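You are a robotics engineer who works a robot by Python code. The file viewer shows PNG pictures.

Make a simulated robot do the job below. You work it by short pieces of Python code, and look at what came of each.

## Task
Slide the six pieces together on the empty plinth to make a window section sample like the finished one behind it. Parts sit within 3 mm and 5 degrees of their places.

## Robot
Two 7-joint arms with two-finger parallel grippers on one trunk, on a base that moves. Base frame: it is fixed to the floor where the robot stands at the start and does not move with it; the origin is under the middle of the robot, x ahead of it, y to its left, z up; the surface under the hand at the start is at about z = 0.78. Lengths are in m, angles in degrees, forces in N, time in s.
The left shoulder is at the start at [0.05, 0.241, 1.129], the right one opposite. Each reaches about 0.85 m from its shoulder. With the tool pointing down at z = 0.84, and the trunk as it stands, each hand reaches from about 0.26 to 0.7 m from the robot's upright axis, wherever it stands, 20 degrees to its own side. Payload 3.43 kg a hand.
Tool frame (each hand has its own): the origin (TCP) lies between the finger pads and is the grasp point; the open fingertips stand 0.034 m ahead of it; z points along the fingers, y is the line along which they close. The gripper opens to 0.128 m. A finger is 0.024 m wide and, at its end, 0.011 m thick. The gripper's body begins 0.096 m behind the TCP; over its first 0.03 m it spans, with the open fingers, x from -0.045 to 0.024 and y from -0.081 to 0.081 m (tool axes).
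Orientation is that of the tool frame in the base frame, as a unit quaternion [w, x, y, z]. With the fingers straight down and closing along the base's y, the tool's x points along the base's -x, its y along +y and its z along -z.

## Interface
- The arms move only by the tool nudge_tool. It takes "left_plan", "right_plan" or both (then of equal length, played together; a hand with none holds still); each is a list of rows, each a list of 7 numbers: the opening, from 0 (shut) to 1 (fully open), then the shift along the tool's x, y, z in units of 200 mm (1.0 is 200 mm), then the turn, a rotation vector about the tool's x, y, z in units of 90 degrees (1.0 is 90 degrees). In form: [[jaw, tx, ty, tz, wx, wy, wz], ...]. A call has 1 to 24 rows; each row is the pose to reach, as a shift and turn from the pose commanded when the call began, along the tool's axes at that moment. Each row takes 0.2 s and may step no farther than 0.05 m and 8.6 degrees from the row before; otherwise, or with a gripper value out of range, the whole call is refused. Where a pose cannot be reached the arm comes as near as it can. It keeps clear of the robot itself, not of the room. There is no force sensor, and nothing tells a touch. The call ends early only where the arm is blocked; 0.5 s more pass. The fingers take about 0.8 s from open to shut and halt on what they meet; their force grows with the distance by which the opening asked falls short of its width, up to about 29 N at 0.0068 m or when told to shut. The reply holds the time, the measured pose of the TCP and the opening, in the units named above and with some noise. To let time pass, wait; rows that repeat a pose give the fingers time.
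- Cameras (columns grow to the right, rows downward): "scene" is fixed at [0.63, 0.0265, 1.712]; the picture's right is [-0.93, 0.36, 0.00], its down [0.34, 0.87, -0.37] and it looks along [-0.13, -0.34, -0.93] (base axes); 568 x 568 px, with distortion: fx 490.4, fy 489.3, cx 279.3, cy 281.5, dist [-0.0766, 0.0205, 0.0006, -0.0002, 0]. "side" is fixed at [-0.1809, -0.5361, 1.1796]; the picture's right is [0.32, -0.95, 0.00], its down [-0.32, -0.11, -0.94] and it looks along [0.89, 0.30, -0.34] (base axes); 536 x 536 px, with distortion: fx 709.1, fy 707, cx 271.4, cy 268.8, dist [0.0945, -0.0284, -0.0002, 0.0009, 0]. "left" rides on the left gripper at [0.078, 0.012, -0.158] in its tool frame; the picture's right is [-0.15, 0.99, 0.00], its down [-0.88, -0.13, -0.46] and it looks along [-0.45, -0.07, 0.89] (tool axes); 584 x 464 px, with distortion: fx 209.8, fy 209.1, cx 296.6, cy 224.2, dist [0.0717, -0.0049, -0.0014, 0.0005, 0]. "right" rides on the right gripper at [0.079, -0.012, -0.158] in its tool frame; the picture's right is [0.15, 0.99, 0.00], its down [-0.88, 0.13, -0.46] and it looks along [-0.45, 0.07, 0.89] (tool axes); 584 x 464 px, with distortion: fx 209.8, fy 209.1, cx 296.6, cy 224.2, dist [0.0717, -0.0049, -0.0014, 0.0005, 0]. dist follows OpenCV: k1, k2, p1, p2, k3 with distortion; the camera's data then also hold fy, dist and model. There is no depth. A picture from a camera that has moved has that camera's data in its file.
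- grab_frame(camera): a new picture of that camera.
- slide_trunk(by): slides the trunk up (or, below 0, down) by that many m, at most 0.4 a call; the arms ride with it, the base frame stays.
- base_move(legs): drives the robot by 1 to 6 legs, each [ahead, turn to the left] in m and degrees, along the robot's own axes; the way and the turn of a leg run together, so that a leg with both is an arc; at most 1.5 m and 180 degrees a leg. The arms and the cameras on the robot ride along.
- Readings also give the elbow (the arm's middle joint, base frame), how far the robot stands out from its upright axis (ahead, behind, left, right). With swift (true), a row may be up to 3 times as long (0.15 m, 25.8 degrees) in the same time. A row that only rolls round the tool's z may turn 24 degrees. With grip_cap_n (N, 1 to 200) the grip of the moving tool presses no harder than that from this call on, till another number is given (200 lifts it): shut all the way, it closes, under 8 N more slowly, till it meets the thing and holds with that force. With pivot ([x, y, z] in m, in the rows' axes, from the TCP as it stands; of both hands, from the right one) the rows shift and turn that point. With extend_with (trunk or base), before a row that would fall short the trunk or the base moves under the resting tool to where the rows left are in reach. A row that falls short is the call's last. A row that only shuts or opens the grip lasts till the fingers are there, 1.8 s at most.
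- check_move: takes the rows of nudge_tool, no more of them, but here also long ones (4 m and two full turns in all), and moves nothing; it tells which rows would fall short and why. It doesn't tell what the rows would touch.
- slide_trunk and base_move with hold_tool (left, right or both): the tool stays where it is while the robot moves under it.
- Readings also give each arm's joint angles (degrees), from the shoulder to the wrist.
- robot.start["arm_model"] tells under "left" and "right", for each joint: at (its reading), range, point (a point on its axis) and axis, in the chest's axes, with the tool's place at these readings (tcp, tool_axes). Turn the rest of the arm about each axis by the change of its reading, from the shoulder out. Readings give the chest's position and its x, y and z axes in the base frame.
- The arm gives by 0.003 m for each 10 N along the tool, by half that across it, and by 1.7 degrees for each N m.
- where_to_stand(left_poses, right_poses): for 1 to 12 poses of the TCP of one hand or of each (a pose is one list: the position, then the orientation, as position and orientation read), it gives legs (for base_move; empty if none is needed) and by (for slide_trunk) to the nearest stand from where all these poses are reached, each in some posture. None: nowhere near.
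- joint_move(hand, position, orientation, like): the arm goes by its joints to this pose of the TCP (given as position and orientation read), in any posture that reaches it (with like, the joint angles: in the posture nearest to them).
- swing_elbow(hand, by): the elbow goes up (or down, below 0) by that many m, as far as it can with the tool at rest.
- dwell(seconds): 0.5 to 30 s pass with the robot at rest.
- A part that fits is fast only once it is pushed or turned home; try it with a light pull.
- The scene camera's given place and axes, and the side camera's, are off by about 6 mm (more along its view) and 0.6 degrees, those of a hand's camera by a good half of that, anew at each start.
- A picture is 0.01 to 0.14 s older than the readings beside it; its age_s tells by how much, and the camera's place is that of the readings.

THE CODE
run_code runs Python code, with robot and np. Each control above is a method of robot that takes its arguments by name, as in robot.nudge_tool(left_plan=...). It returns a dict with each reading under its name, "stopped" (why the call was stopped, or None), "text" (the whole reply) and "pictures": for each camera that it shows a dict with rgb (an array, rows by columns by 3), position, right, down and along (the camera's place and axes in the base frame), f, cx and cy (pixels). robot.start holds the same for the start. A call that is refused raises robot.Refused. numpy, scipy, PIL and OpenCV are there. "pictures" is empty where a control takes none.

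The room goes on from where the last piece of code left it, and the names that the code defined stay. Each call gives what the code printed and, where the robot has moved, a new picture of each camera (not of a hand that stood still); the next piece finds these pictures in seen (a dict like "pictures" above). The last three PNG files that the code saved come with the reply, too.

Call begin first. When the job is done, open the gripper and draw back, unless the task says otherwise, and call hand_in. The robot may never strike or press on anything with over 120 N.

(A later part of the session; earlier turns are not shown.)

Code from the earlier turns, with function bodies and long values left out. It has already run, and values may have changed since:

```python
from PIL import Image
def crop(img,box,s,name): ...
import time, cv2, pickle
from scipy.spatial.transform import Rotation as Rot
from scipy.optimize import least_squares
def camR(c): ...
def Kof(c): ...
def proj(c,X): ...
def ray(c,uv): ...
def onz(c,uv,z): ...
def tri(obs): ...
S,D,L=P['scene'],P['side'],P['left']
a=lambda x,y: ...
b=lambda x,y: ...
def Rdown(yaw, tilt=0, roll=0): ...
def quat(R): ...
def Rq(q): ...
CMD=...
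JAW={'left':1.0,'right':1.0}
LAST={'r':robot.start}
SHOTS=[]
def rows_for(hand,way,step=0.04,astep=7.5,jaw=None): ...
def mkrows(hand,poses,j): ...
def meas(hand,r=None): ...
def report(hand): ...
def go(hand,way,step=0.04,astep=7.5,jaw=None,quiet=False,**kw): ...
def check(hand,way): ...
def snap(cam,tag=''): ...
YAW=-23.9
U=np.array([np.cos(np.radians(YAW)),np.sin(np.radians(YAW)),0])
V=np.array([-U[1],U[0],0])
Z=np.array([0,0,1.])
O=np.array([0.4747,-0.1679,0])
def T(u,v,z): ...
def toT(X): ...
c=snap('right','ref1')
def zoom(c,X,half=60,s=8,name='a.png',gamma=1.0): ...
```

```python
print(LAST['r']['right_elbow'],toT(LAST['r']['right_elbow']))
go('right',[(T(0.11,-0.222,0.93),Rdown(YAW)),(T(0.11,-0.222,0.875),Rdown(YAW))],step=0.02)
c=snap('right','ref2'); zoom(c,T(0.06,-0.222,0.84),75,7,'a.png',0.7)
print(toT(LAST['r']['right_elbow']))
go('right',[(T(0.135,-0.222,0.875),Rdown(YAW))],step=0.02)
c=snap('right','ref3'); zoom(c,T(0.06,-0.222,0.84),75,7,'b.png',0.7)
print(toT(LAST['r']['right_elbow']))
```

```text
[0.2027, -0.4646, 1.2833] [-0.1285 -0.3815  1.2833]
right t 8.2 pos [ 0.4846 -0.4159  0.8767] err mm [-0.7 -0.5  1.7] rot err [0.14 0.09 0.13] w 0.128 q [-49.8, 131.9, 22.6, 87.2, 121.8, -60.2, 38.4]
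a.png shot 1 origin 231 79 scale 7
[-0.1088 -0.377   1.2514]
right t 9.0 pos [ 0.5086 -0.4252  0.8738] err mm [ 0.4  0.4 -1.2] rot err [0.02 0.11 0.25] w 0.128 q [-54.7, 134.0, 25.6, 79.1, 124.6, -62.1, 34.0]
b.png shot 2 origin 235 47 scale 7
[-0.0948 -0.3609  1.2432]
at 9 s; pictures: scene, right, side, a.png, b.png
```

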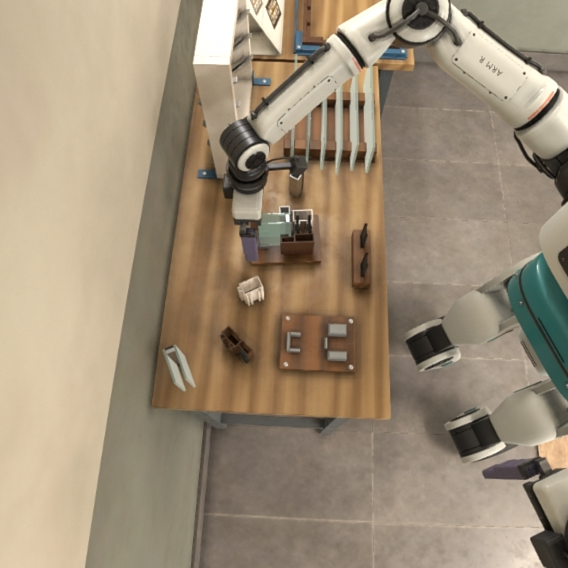

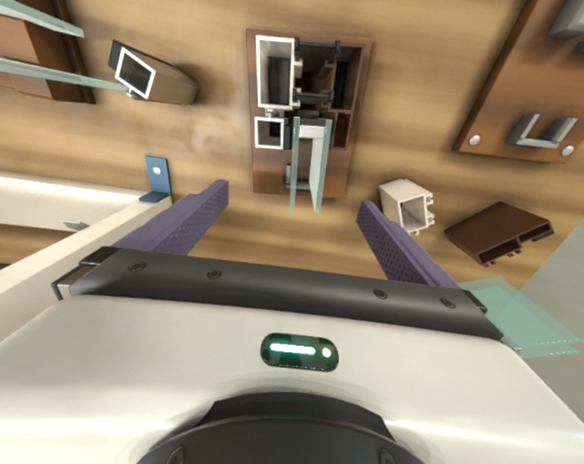

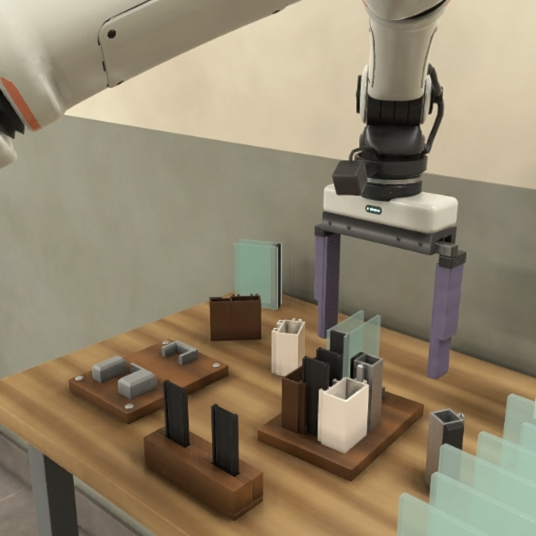

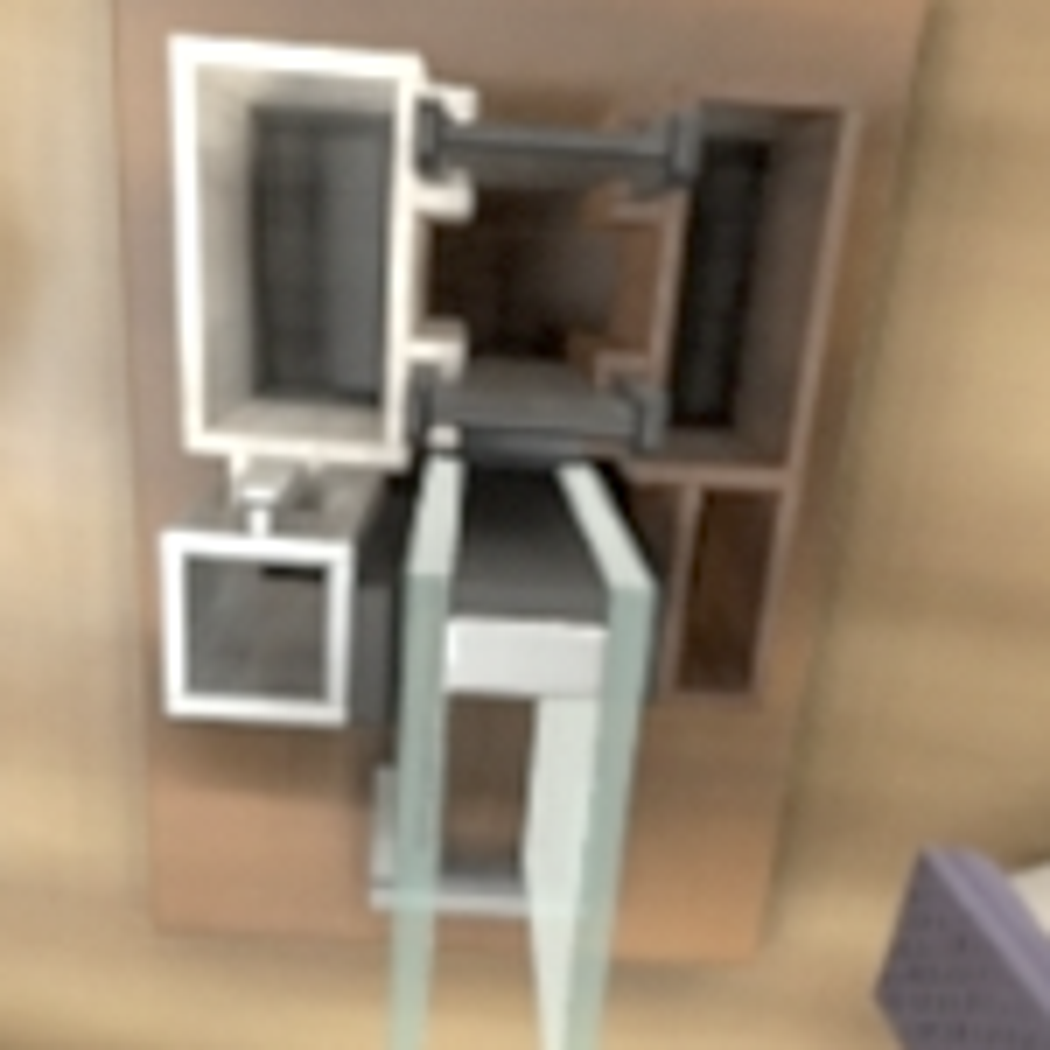

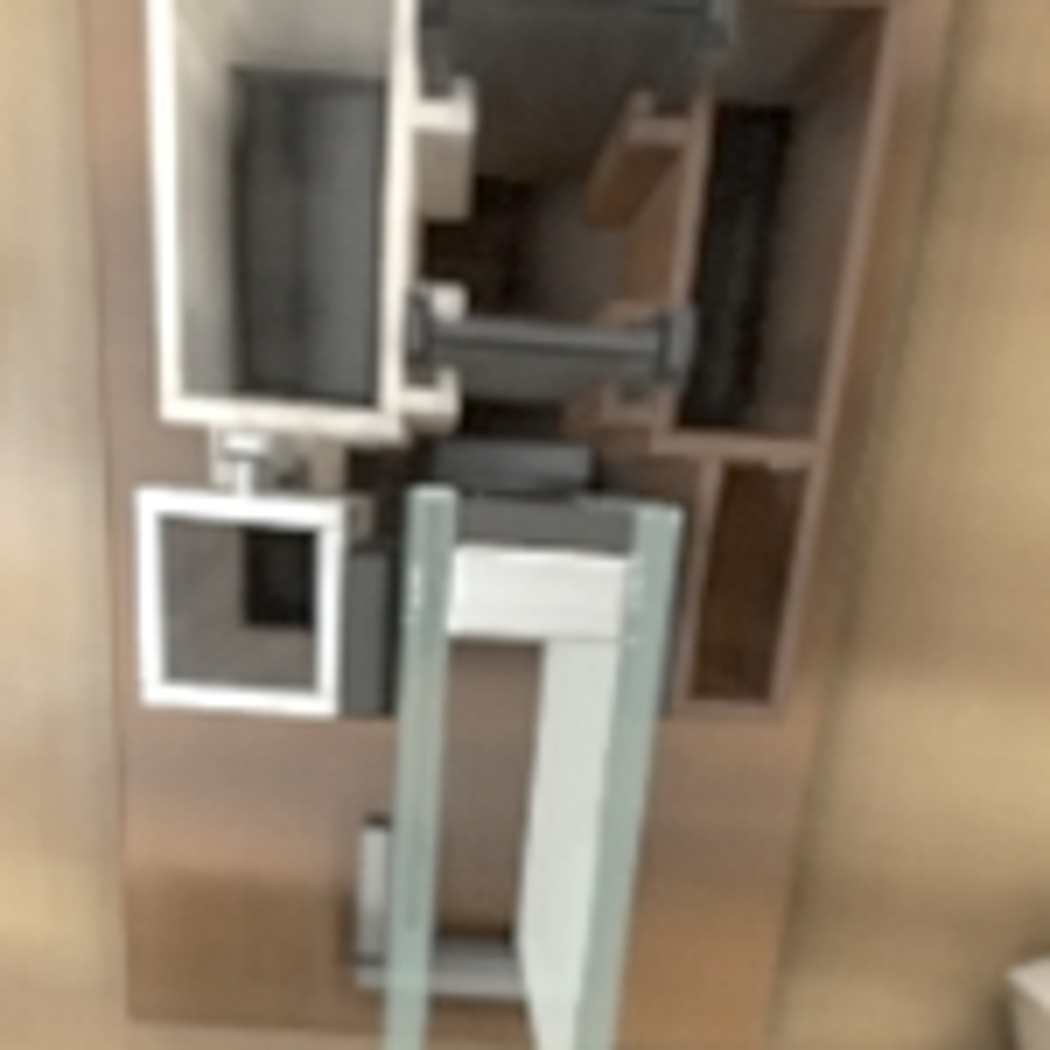

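```python
for s in SHOTS:
    pc,Rc=s['cmd']; pm,Rm=s['meas']
    print(Rc.T@(s['position']-pc),Rm.T@(s['position']-pm),np.degrees(Rot.from_matrix(Rc.T@camR(s)).as_rotvec()),np.degrees(Rot.from_matrix(Rm.T@camR(s)).as_rotvec()))
go('right',[(T(0.07,-0.222,0.875),Rdown(YAW))],step=0.03); c=snap('right','ref4')
go('right',[(T(0.07,-0.222,0.94),Rdown(YAW)),(T(0.09,-0.17,0.94),Rdown(YAW+30))],step=0.03); c=snap('right','ref5')
go('right',[(T(0.06,-0.09,0.93),Rdown(YAW))],step=0.03); c=snap('right','mid')
go('right',[(T(0.05,0.0,0.93),Rdown(YAW))],step=0.03); c=snap('right','pl1')
go('right',[(T(0.05,0.0,0.85),Rdown(YAW))],step=0.03); c=snap('right','pl2')
zoom(c,T(0,0,0.79),100,5,'a.png',0.8)
go('right',[(T(0.0,0.0,0.85),Rdown(YAW))],step=0.03); c=snap('right','pl3')
zoom(c,T(0,0,0.79),100,5,'b.png',0.8)
zoom(SHOTS[3],T(0.06,-0.222,0.84),75,7,'c.png',0.7)
```

```text
[ 0.0761 -0.0118 -0.1586] [ 0.0773 -0.013  -0.1572] [-22.1492 -19.2038  79.82  ] [-22.3926 -19.3163  80.0644]
[ 0.0776 -0.0123 -0.1587] [ 0.0775 -0.0111 -0.1568] [-22.1892 -19.2122  79.8556] [-22.1964 -19.4154  79.9472]
[ 0.0773 -0.0116 -0.1574] [ 0.0779 -0.0118 -0.1584] [-22.0945 -19.1227  80.0035] [-22.1638 -19.2557  80.2325]
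right t 10.1 pos [ 0.4494 -0.3971  0.8751] err mm [0.6 2.1 0.1] rot err [-0.02 -0.11 -0.  ] w 0.128 q [-43.5, 129.3, 19.0, 98.0, 117.2, -58.1, 45.4]
right t 11.9 pos [ 0.4891 -0.3587  0.9396] err mm [ 1.   1.1 -0.4] rot err [ 0.1   0.35 -0.14] w 0.128 q [-45.3, 134.7, 30.5, 90.8, 121.8, -68.8, 17.2]
right t 13.3 pos [ 0.4943 -0.2747  0.9308] err mm [ 1.2 -0.2  0.8] rot err [-0.31  0.18 -0.11] w 0.128 q [-51.4, 142.0, 39.3, 93.3, 120.6, -67.4, 59.4]
STOP None time: 14.5
left_position: [0.3605, 0.2002, 1.0585]
left_orientation: [0.0, -0.001, 1.0, 0.0]
left_width: 0.1282
left_joint angles: [111.6, 50.1, -82.0, 116.6, 114.1, -105.0, 70.8]
left_elbow: [0.2486, 0.4662, 1.2091]
right_position: [0.5175, -0.1987, 0.9299]
right_orientation: [0.003, 0.208, 0.978, -0.001]
right_width: 0.128
right_joint angles: [-66.2, 146.7, 61.3, 86.9, 110.9, -76.7, 70.1]
right_elbow: [0.301, -0.3963, 1.2275]
right hand out of reach, approached as far as the arm can: row 4 (row 4: joint 1, 2 at its end (1 is at the shoulder); short by 0.011 m and 0.0 degrees)
right joints allow a turn about the tool's z of: [100.0, -240.0]
trunk travel left (down, up): [-0.3, 0.101]
robot x, y, heading: [-0.0049, 0.0014, 0.0]
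stands out: [0.566, 0.28, 0.528, 0.471]
chest position: [-0.0003, -0.0005, 1.1274]
chest axes: [[1.0, 0.0, 0.0002], [0.0, 1.0, 0.0003], [-0.0002, -0.0003, 1.0]]
right t 14.5 pos [ 0.5175 -0.1987  0.9299] err mm [ -2.9 -10.5  -0.1] rot err [-0.18 -0.31 -0.11] w 0.128 q [-66.2, 146.7, 61.3, 86.9, 110.9, -76.7, 70.1]
Traceback (most recent call last):
  File "code9", line 8, in <module>
    go('right',[(T(0.05,0.0,0.93),Rdown(YAW))],step=0.03); c=snap('right','pl1')
    ~~^^^^^^^^^^^^^^^^^^^^^^^^^^^^^^^^^^^^^^^^^^^^^^^^^^^
  File "code5", line 36, in go
    print('STOP',r['stopped'],r['text']); report(hand); CMD[hand]=list(meas(hand)); raise RuntimeError('stopped')
                                                                                    ^^^^^^^^^^^^^^^^^^^^^^^^^^^^^
RuntimeError: stopped
at 14 s; pictures: scene, right, side
```

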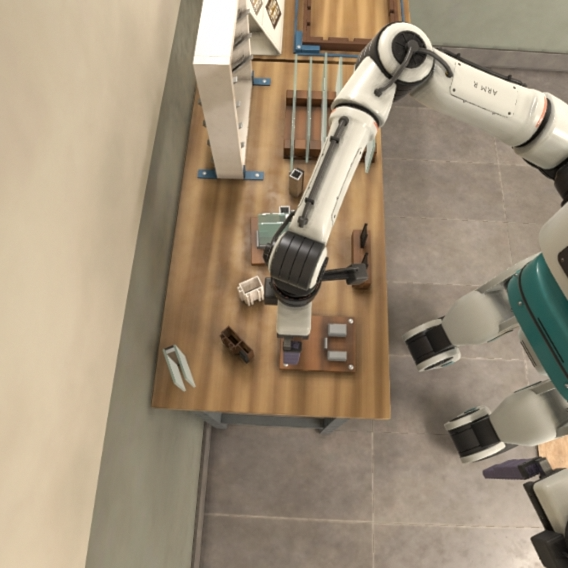

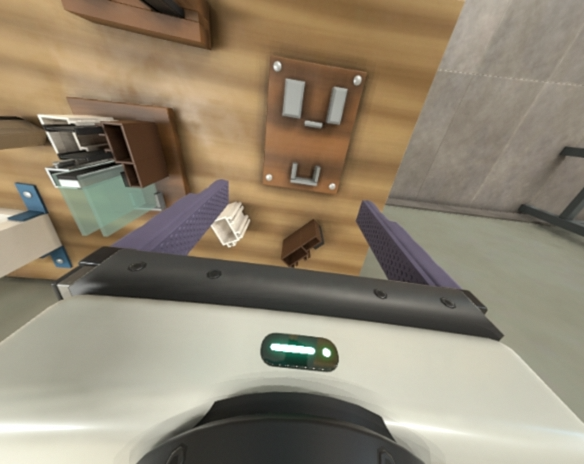

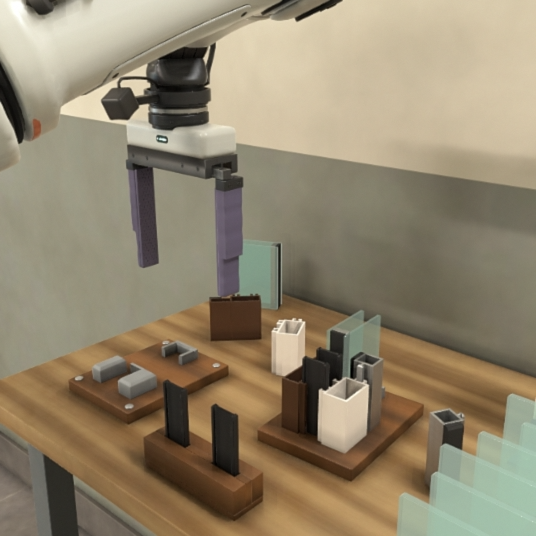

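```python
AM=robot.start['arm_model']
def fk(hand,q,chest=None):
    m=AM[hand]; R=np.eye(3); t=np.zeros(3); pts=[]
    for i in range(7):
        p=np.array(m['point'][i]); a=np.array(m['axis'][i]); a=a/np.linalg.norm(a)
        pts.append(R@p+t)
        Ri=Rot.from_rotvec(a*np.radians(q[i]-m['at'][i])).as_matrix()
        t=R@(p-Ri@p)+t; R=R@Ri
    p=R@np.array(m['tcp'])+t; Rt=R@np.array(m['tool_axes']).T
    if chest is None: chest=(np.array(LAST['r']['chest position']),np.array(LAST['r']['chest axes']).T)
    cp,cR=chest
    return cR@p+cp,cR@Rt,np.array(pts)@cR.T+cp
def ik(hand,p,R,q0,chest=None,w=0.002):
    rg=np.array(AM[hand]['range']); q0=np.array(q0,float)
    def f(q):
        pp,RR,_=fk(hand,q,chest)
        return np.r_[(pp-p)*100,Rot.from_matrix(RR@R.T).as_rotvec()*30,(q-q0)*w]
    s=least_squares(f,np.clip(q0,rg[:,0]+2.1,rg[:,1]-2.1),bounds=(rg[:,0]+2,rg[:,1]-2))
    return np.round(s.x,1),round(np.linalg.norm(s.fun[:3])*10,1),round(np.degrees(np.linalg.norm(s.fun[3:6])/30),1)
print(fk('right',LAST['r']['right_joint angles'])[:2])
c=snap('right','pl0')
for p,R in [(np.array([0.36,-0.25,1.08]),Rdown(0)),(T(0,0,0.85),Rdown(YAW)),(T(0,0,0.85),Rdown(YAW+90)),(T(0,0,0.85),Rdown(YAW-90)),(T(0.154,0.02,0.82),Rdown(YAW)),(T(0.135,-0.09,0.82),Rdown(YAW)),(T(-0.08,-0.2,0.88),Rdown(YAW+90)),(T(0.058,-0.346,0.86),Rdown(YAW))]:
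    q=ik('right',p,R,[90,35,-80,95,105,-95,76]); print(p,q,fk('right',q[0])[2][3])
go('right',[(np.array([0.45,-0.23,1.0]),Rdown(YAW)),(np.array([0.36,-0.25,1.08]),Rdown(0))])
```

```text
(array([ 0.5176, -0.198 ,  0.9301]), array([[-0.9141,  0.4054,  0.0047],
       [ 0.4055,  0.9141,  0.001 ],
       [-0.0039,  0.0029, -1.    ]]))
[ 0.36 -0.25  1.08] (array([ 108.3,   56.3,  -74.2,  114.6,  113.7, -113. ,   64.6]), np.float64(0.0), np.float64(0.0)) [ 0.2264 -0.4889  1.1915]
[ 0.4747 -0.1679  0.85  ] (array([ 84.2,  37.8, -89.7,  97.2,  85. , -87.4,  83.4]), np.float64(0.0), np.float64(0.0)) [ 0.3056 -0.4159  1.1015]
[ 0.4747 -0.1679  0.85  ] (array([ 85.5,  37.8, -91.5,  97.2,  86. , -86.3,  -6.5]), np.float64(0.0), np.float64(0.0)) [ 0.306  -0.4159  1.1067]
[ 0.4747 -0.1679  0.85  ] (array([ 113.3,   28.8, -130.1,   97.2,  109.2,  -61. ,  170. ]), np.float64(0.0), np.float64(0.0)) [ 0.311  -0.3776  1.2259]
[ 0.6236 -0.212   0.82  ] (array([ 83.7,  19.1, -92.1,  44.9,  88.7, -82.9,  49.8]), np.float64(0.0), np.float64(0.0)) [ 0.3472 -0.3242  1.0938]
[ 0.5617 -0.3049  0.82  ] (array([ 82.5,  41.7, -90.7,  70.7,  86.6, -82.8,  53.2]), np.float64(0.0), np.float64(0.0)) [ 0.2923 -0.433   1.0952]
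[ 0.3205 -0.3183  0.88  ] (array([ 83.8,  80.2, -86. , 132.6,  87.8, -89.2, -13.7]), np.float64(0.0), np.float64(0.0)) [ 0.1218 -0.5437  1.1209]
[ 0.3875 -0.5077  0.86  ] (array([ 82.3,  86. , -87.4,  97.8,  88.8, -85. ,  35.7]), np.float64(0.0), np.float64(0.0)) [ 0.091  -0.5495  1.1226]
right t 16.3 pos [ 0.3584 -0.2517  1.08  ] err mm [-1.6 -1.7  0. ] rot err [ 0.34 -0.23  0.34] w 0.128 q [-41.1, 123.5, 68.8, 115.3, 122.0, -97.4, 55.8]
at 16 s; pictures: scene, right, side
```

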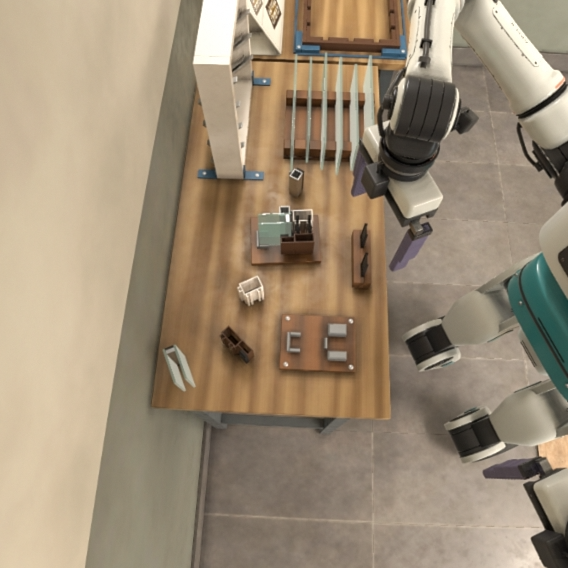

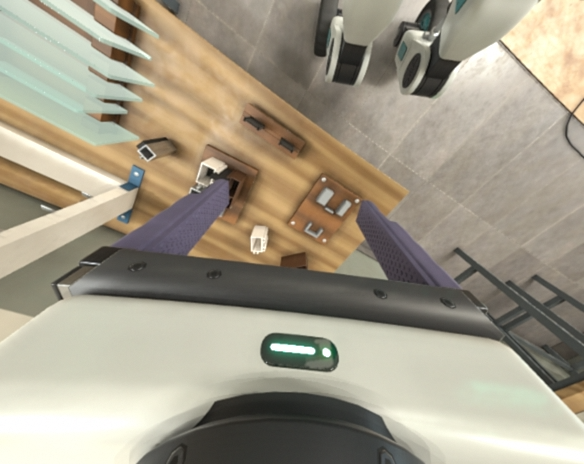

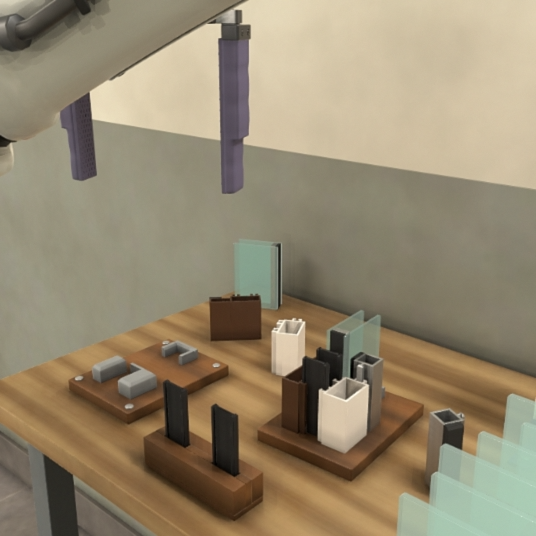

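```python
qa=np.array(LAST['r']['right_joint angles'])
for p in ([0.36,-0.25,1.08],[0.30,-0.38,1.08],[0.27,-0.45,1.08]):
    qb=ik('right',np.array(p),Rdown(0),[90,60,-70,95,105,-95,76])[0]; print(p,qb)
    for t in np.linspace(0,1,7):
        pp,R,pts=fk('right',qa+(qb-qa)*t); print('   ',pp,toT(pp),R[:,2],pts[3])
```

```text
[0.36, -0.25, 1.08] [ 108.2   56.3  -74.2  114.5  113.6 -113.    64.6]
    [ 0.3577 -0.2523  1.079 ] [-0.0728 -0.1246  1.079 ] [ 0.0046  0.007  -1.    ] [ 0.1773 -0.4897  1.2634]
    [ 0.3434 -0.3408  1.0942] [-0.05   -0.2113  1.0942] [ 0.0608  0.0246 -0.9978] [ 0.0993 -0.523   1.2491]
    [ 0.3241 -0.3822  1.0806] [-0.0508 -0.2569  1.0806] [ 0.0843  0.1521 -0.9848] [ 0.0576 -0.5443  1.1964]
    [ 0.3241 -0.3727  1.0568] [-0.0547 -0.2483  1.0568] [ 0.0707  0.2993 -0.9515] [ 0.0666 -0.5515  1.1374]
    [ 0.3391 -0.3285  1.047 ] [-0.0589 -0.2018  1.047 ] [ 0.0125  0.3611 -0.9325] [ 0.1177 -0.5438  1.1064]
    [ 0.3528 -0.2782  1.0568] [-0.0668 -0.1503  1.0568] [-0.0368  0.2637 -0.9639] [ 0.1826 -0.5221  1.1248]
    [ 0.3602 -0.2502  1.0801] [-0.0714 -0.1217  1.0801] [ 0.0004  0.0002 -1.    ] [ 0.226  -0.4888  1.1914]
[0.3, -0.38, 1.08] [ 163.2   79.9 -129.6  119.3  116.6 -113.    40.6]
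    [ 0.3577 -0.2523  1.079 ] [-0.0728 -0.1246  1.079 ] [ 0.0046  0.007  -1.    ] [ 0.1773 -0.4897  1.2634]
    [ 0.3344 -0.3546  1.1041] [-0.0526 -0.2275  1.1041] [ 0.0632 -0.0583 -0.9963] [ 0.0834 -0.5144  1.2719]
    [ 0.2995 -0.4099  1.095 ] [-0.0622 -0.2923  1.095 ] [ 0.086   0.0424 -0.9954] [ 0.0208 -0.5344  1.2272]
    [ 0.2875 -0.4128  1.0678] [-0.0719 -0.2997  1.0678] [ 0.0864  0.1921 -0.9776] [ 0.0112 -0.5471  1.1683]
    [ 0.2961 -0.3869  1.053 ] [-0.0746 -0.2726  1.053 ] [ 0.0486  0.2603 -0.9643] [ 0.0423 -0.552   1.1359]
    [ 0.3046 -0.3676  1.0589] [-0.0746 -0.2515  1.0589] [ 0.0083  0.1827 -0.9831] [ 0.0779 -0.5502  1.148 ]
    [ 0.2999 -0.3799  1.0797] [-0.0739 -0.2646  1.0797] [-0.0005  0.0004 -1.    ] [ 0.0815 -0.544   1.1904]
[0.27, -0.45, 1.08] [  45.   104.1  -14.2  116.   114.5 -113.    23.8]
    [ 0.3577 -0.2523  1.079 ] [-0.0728 -0.1246  1.079 ] [ 0.0046  0.007  -1.    ] [ 0.1773 -0.4897  1.2634]
    [ 0.3513 -0.3066  1.0937] [-0.0566 -0.1769  1.0937] [ 0.0339 -0.0704 -0.9969] [ 0.1361 -0.501   1.2745]
    [ 0.3364 -0.3548  1.1042] [-0.0507 -0.2269  1.1042] [ 0.0423 -0.1091 -0.9931] [ 0.0967 -0.5117  1.2734]
    [ 0.3168 -0.394   1.1076] [-0.0528 -0.2707  1.1076] [ 0.0381 -0.1123 -0.9929] [ 0.0624 -0.5215  1.2616]
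    [ 0.2969 -0.4228  1.1032] [-0.0593 -0.305   1.1032] [ 0.0278 -0.0877 -0.9958] [ 0.0361 -0.5301  1.2417]
    [ 0.2805 -0.4411  1.093 ] [-0.0669 -0.3284  1.093 ] [ 0.0146 -0.0461 -0.9988] [ 0.0194 -0.5375  1.2171]
    [ 0.2698 -0.4499  1.0797] [-0.0731 -0.3409  1.0797] [-0.0014 -0.0002 -1.    ] [ 0.0128 -0.5434  1.1913]
at 16 s; pictures: none, as the robot has not moved
```

```python
p=np.array([0.36,-0.25,1.06]); qb=ik('right',p,Rdown(0),[90,60,-70,95,105,-95,76])[0]
r=robot.joint_move(hand='right',position=list(map(float,p)),orientation=quat(Rdown(0)),like=list(map(float,qb)))
LAST['r']=r; CMD['right']=[p,Rdown(0)]; print(r['stopped']); report('right')
go('right',[(T(0.05,0.0,0.93),Rdown(YAW))],step=0.04); c=snap('right','pl1')
go('right',[(T(0.05,0.0,0.85),Rdown(YAW))],step=0.03); c=snap('right','pl2')
zoom(c,T(0,0,0.79),100,5,'a.png',0.8)
go('right',[(T(0.0,0.0,0.85),Rdown(YAW))],step=0.03); c=snap('right','pl3')
zoom(c,T(0,0,0.79),100,5,'b.png',0.8)
zoom(SHOTS[3],T(0.06,-0.222,0.84),75,7,'c.png',0.7)
```

```text
None
right t 21.4 pos [ 0.3597 -0.2494  1.0607] err mm [-0.3  0.6  0.7] rot err [-0.11 -0.11  0.34] w 0.128 q [100.9, 56.8, -69.0, 117.2, 110.3, -113.4, 65.5]
right t 23.1 pos [ 0.5191 -0.1886  0.9288] err mm [-1.3 -0.4 -1.2] rot err [-0.42  0.21  0.25] w 0.128 q [92.9, 35.5, -88.5, 85.6, 92.0, -93.8, 73.8]
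right t 24.1 pos [ 0.519  -0.1882  0.8498] err mm [-1.4 -0.  -0.2] rot err [ 0.11 -0.02  0.25] w 0.128 q [86.6, 35.8, -92.7, 86.2, 87.6, -85.1, 74.2]
a.png shot 8 origin 206 54 scale 5
right t 24.8 pos [ 0.4734 -0.168   0.8522] err mm [-1.3 -0.1  2.2] rot err [-0.05 -0.22  0.25] w 0.128 q [86.3, 38.1, -92.3, 97.8, 86.3, -85.7, 83.6]
b.png shot 9 origin 197 97 scale 5
c.png shot 3 origin 222 121 scale 7
at 25 s; pictures: scene, right, side, a.png, b.png, c.png
```

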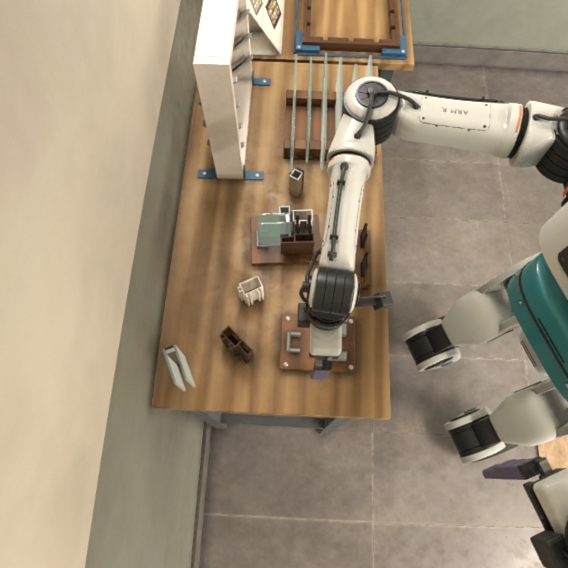

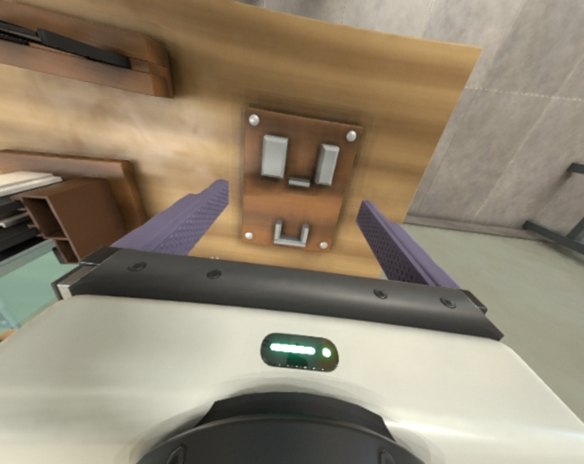

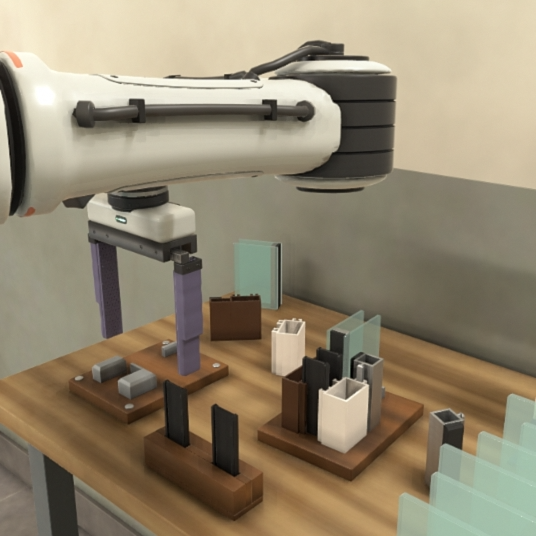

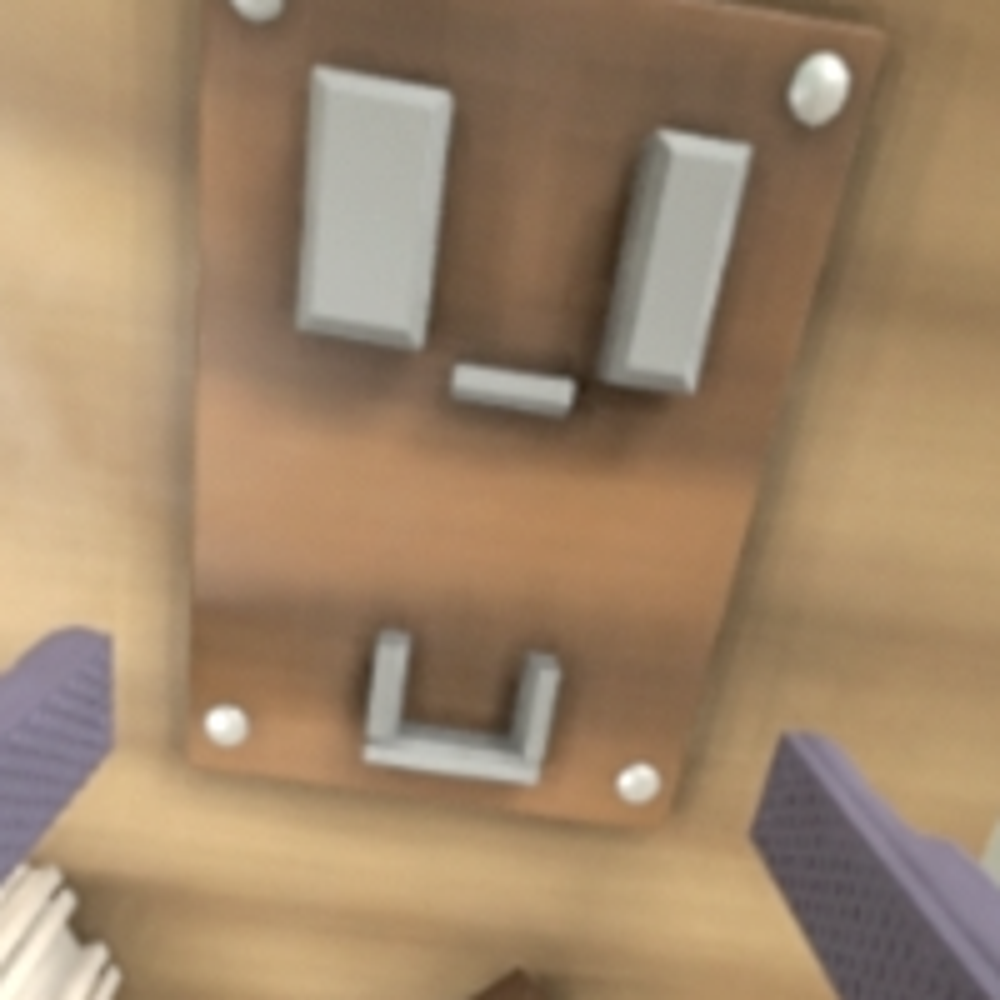

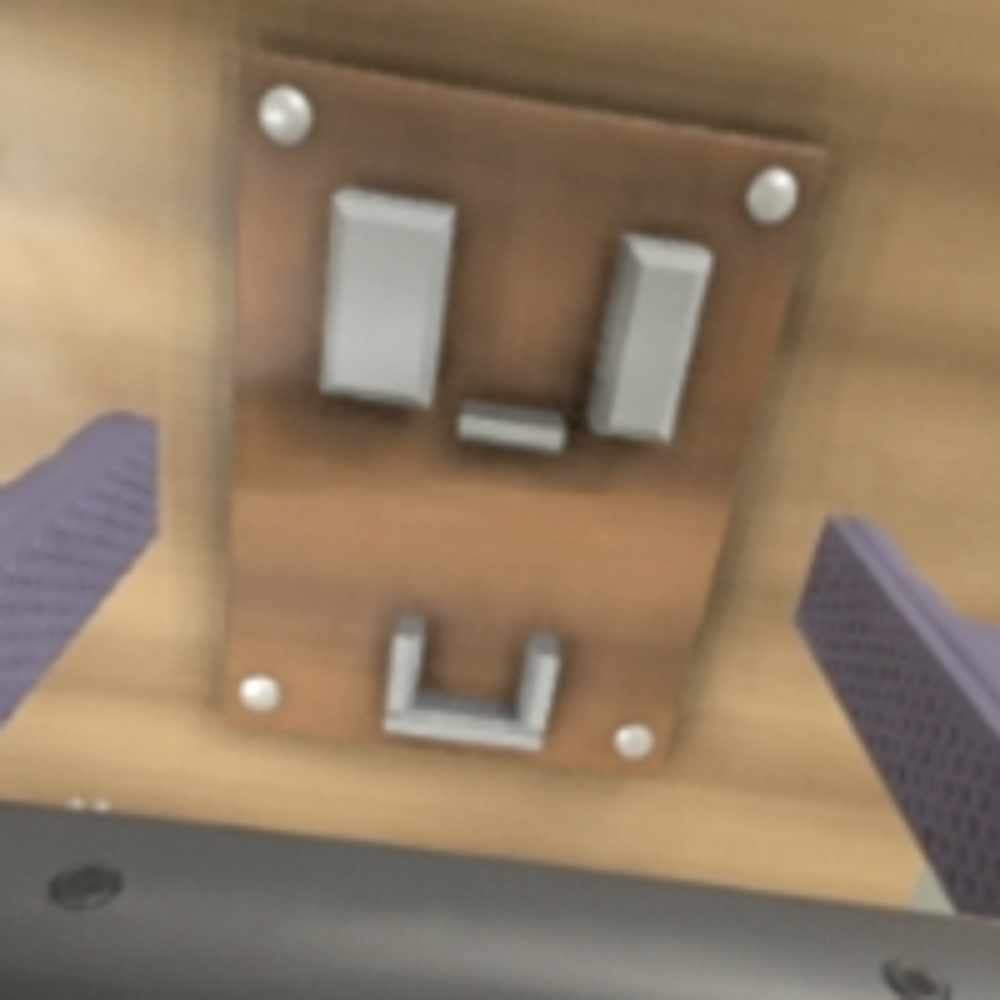

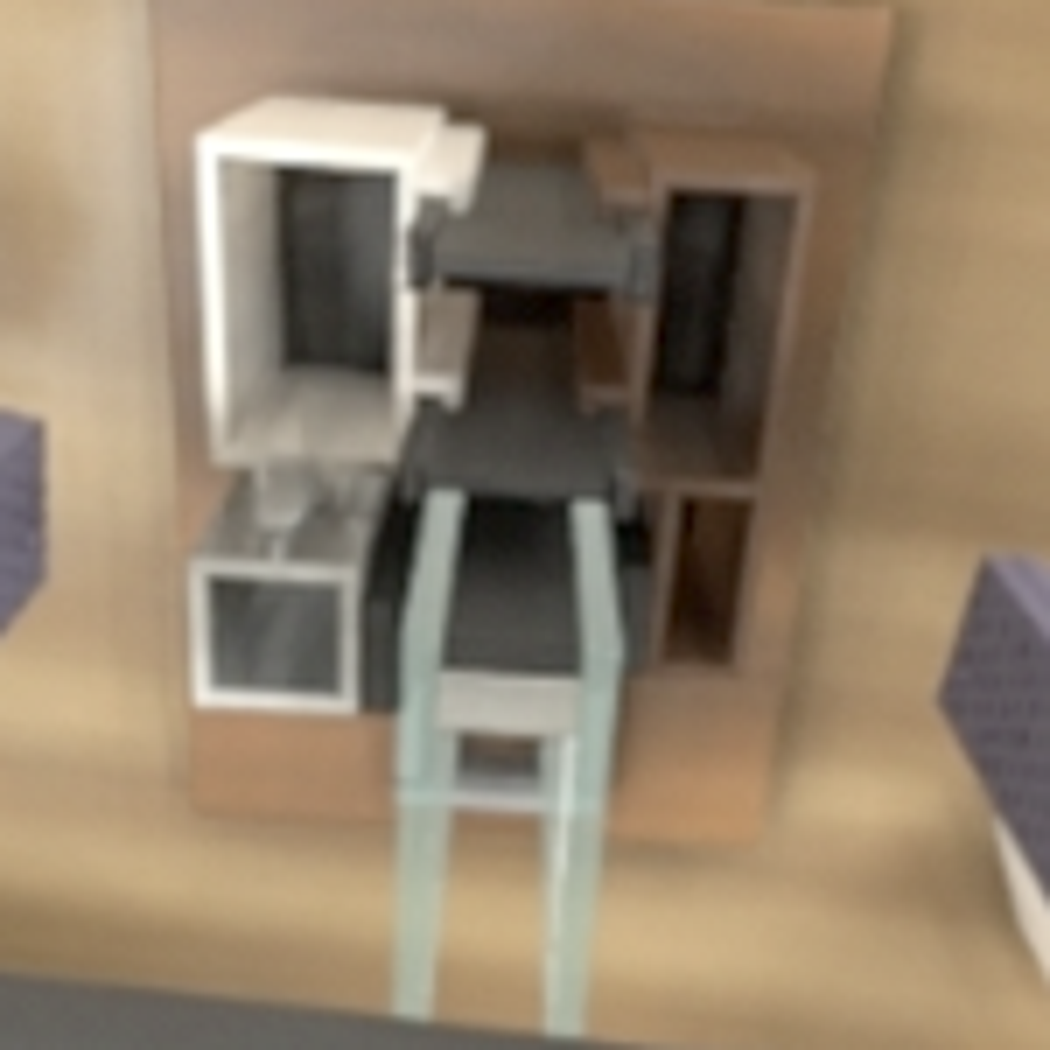

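```python
views=[(T(0.03,0,0.88),Rdown(YAW-40)),(T(0.0,-0.02,0.89),Rdown(YAW-70)),(T(0.03,0.02,0.88),Rdown(YAW+40)),(T(0.0,0.04,0.87),Rdown(YAW+90)),(T(0.0,0.0,0.87),Rdown(YAW+90)),(T(-0.02,0.03,0.88),Rdown(YAW+135)),(T(-0.03,0.0,0.88),Rdown(YAW+180)),(T(-0.0,0.0,0.95),Rdown(YAW+170)),(T(0.0,0.04,0.93),Rdown(YAW+90,20)),(T(0.0,0.04,0.90),Rdown(YAW+90,-15)),(T(0.02,0.0,0.90),Rdown(YAW,-15)),(T(0.02,0.0,0.89),Rdown(YAW,25)),(T(0.02,0.0,0.91),Rdown(YAW,0,18)),(T(0.02,0.0,0.91),Rdown(YAW,0,-18)),(T(0.04,0.03,0.88),Rdown(YAW))]
q=LAST['r']['right_joint angles']
go('right',[(T(0,0,0.89),Rdown(YAW))],quiet=True)
for p,R in views:
    go('right',[(p,R)]); c=snap('right','cal'); c['q']=LAST['r']['right_joint angles']; c['chest']=(np.array(LAST['r']['chest position']),np.array(LAST['r']['chest axes']).T)
ims=[cv2.resize(s['rgb'][:300,100:500],(400,300)) for s in SHOTS[-15:]]
Image.fromarray(np.vstack([np.hstack(ims[i*3:i*3+3]) for i in range(5)])).save('a.png')
```

```text
right t 27.1 pos [ 0.5024 -0.1783  0.8803] err mm [0.3 1.8 0.3] rot err [-0.16 -0.04 -0.21] w 0.128 q [88.0, 36.7, -90.6, 91.0, 88.1, -88.2, 118.4]
right t 28.3 pos [ 0.4654 -0.1858  0.8896] err mm [-1.2  0.4 -0.4] rot err [-0.01 -0.32 -0.4 ] w 0.128 q [87.7, 41.9, -88.8, 101.1, 88.0, -90.0, 153.4]
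right t 32.3 pos [ 0.5104 -0.1618  0.8795] err mm [ 0.2 -0.  -0.5] rot err [-0.03  0.23  0.23] w 0.128 q [88.5, 33.1, -90.6, 87.4, 89.0, -88.7, 38.0]
right t 34.2 pos [ 0.4921 -0.1309  0.8702] err mm [1.2 0.4 0.2] rot err [-0.25 -0.03  0.07] w 0.128 q [86.9, 30.5, -90.8, 90.7, 87.3, -87.9, -5.9]
right t 34.9 pos [ 0.476  -0.1684  0.8696] err mm [ 1.3 -0.5 -0.4] rot err [-0.1  -0.06 -0.09] w 0.128 q [86.4, 38.0, -90.3, 97.4, 86.8, -87.9, -6.5]
right t 36.4 pos [ 0.4685 -0.1336  0.8798] err mm [-0.1 -1.2 -0.2] rot err [-0.19  0.13  0.09] w 0.128 q [89.7, 33.0, -91.8, 97.3, 89.4, -88.3, -46.9]
right t 38.1 pos [ 0.4485 -0.1562  0.8801] err mm [ 1.2 -0.5  0.1] rot err [0.14 0.09 0.13] w 0.128 q [89.4, 38.9, -91.7, 104.1, 89.1, -88.1, -91.0]
right t 38.9 pos [ 0.4726 -0.1682  0.95  ] err mm [-2.1 -0.3  0. ] rot err [ 0.14  0.08 -0.07] w 0.128 q [95.2, 38.2, -87.6, 97.8, 94.9, -94.8, -86.1]
right t 41.4 pos [ 0.4909 -0.1311  0.9295] err mm [-0.   0.2 -0.5] rot err [ 0.19  0.1  -0.37] w 0.128 q [87.3, 45.4, -84.5, 103.3, 91.9, -74.1, -8.3]
right t 42.9 pos [ 0.4899 -0.1326  0.9019] err mm [-1.  -1.3  1.9] rot err [-0.09  0.14 -0.24] w 0.128 q [92.0, 19.3, -95.3, 79.5, 91.2, -100.9, -6.0]
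right t 45.8 pos [ 0.4923 -0.176   0.8997] err mm [-0.7  0.  -0.3] rot err [ 0.14  0.25 -0.22] w 0.128 q [89.2, 33.5, -91.5, 77.6, 103.8, -93.6, 68.4]
right t 47.5 pos [ 0.494  -0.1754  0.8893] err mm [ 1.   0.6 -0.7] rot err [ 0.12 -0.29  0.18] w 0.128 q [93.1, 38.0, -101.9, 113.3, 63.3, -84.5, 102.5]
right t 48.8 pos [ 0.493  -0.1761  0.912 ] err mm [ 0.  -0.1  2. ] rot err [-0.14  0.44 -0.12] w 0.128 q [93.5, 23.5, -97.4, 80.2, 91.5, -102.7, 79.9]
right t 50.2 pos [ 0.4931 -0.1756  0.9102] err mm [0.1 0.4 0.2] rot err [ 0.02 -0.35  0.25] w 0.128 q [85.4, 50.4, -86.5, 102.5, 91.6, -73.0, 75.2]
right t 51.3 pos [ 0.5235 -0.1569  0.8799] err mm [ 0.1 -0.2 -0.1] rot err [ 0.   -0.    0.25] w 0.128 q [90.2, 30.7, -94.8, 83.4, 90.7, -85.5, 76.4]
at 51 s; pictures: scene, right, side, a.png
```

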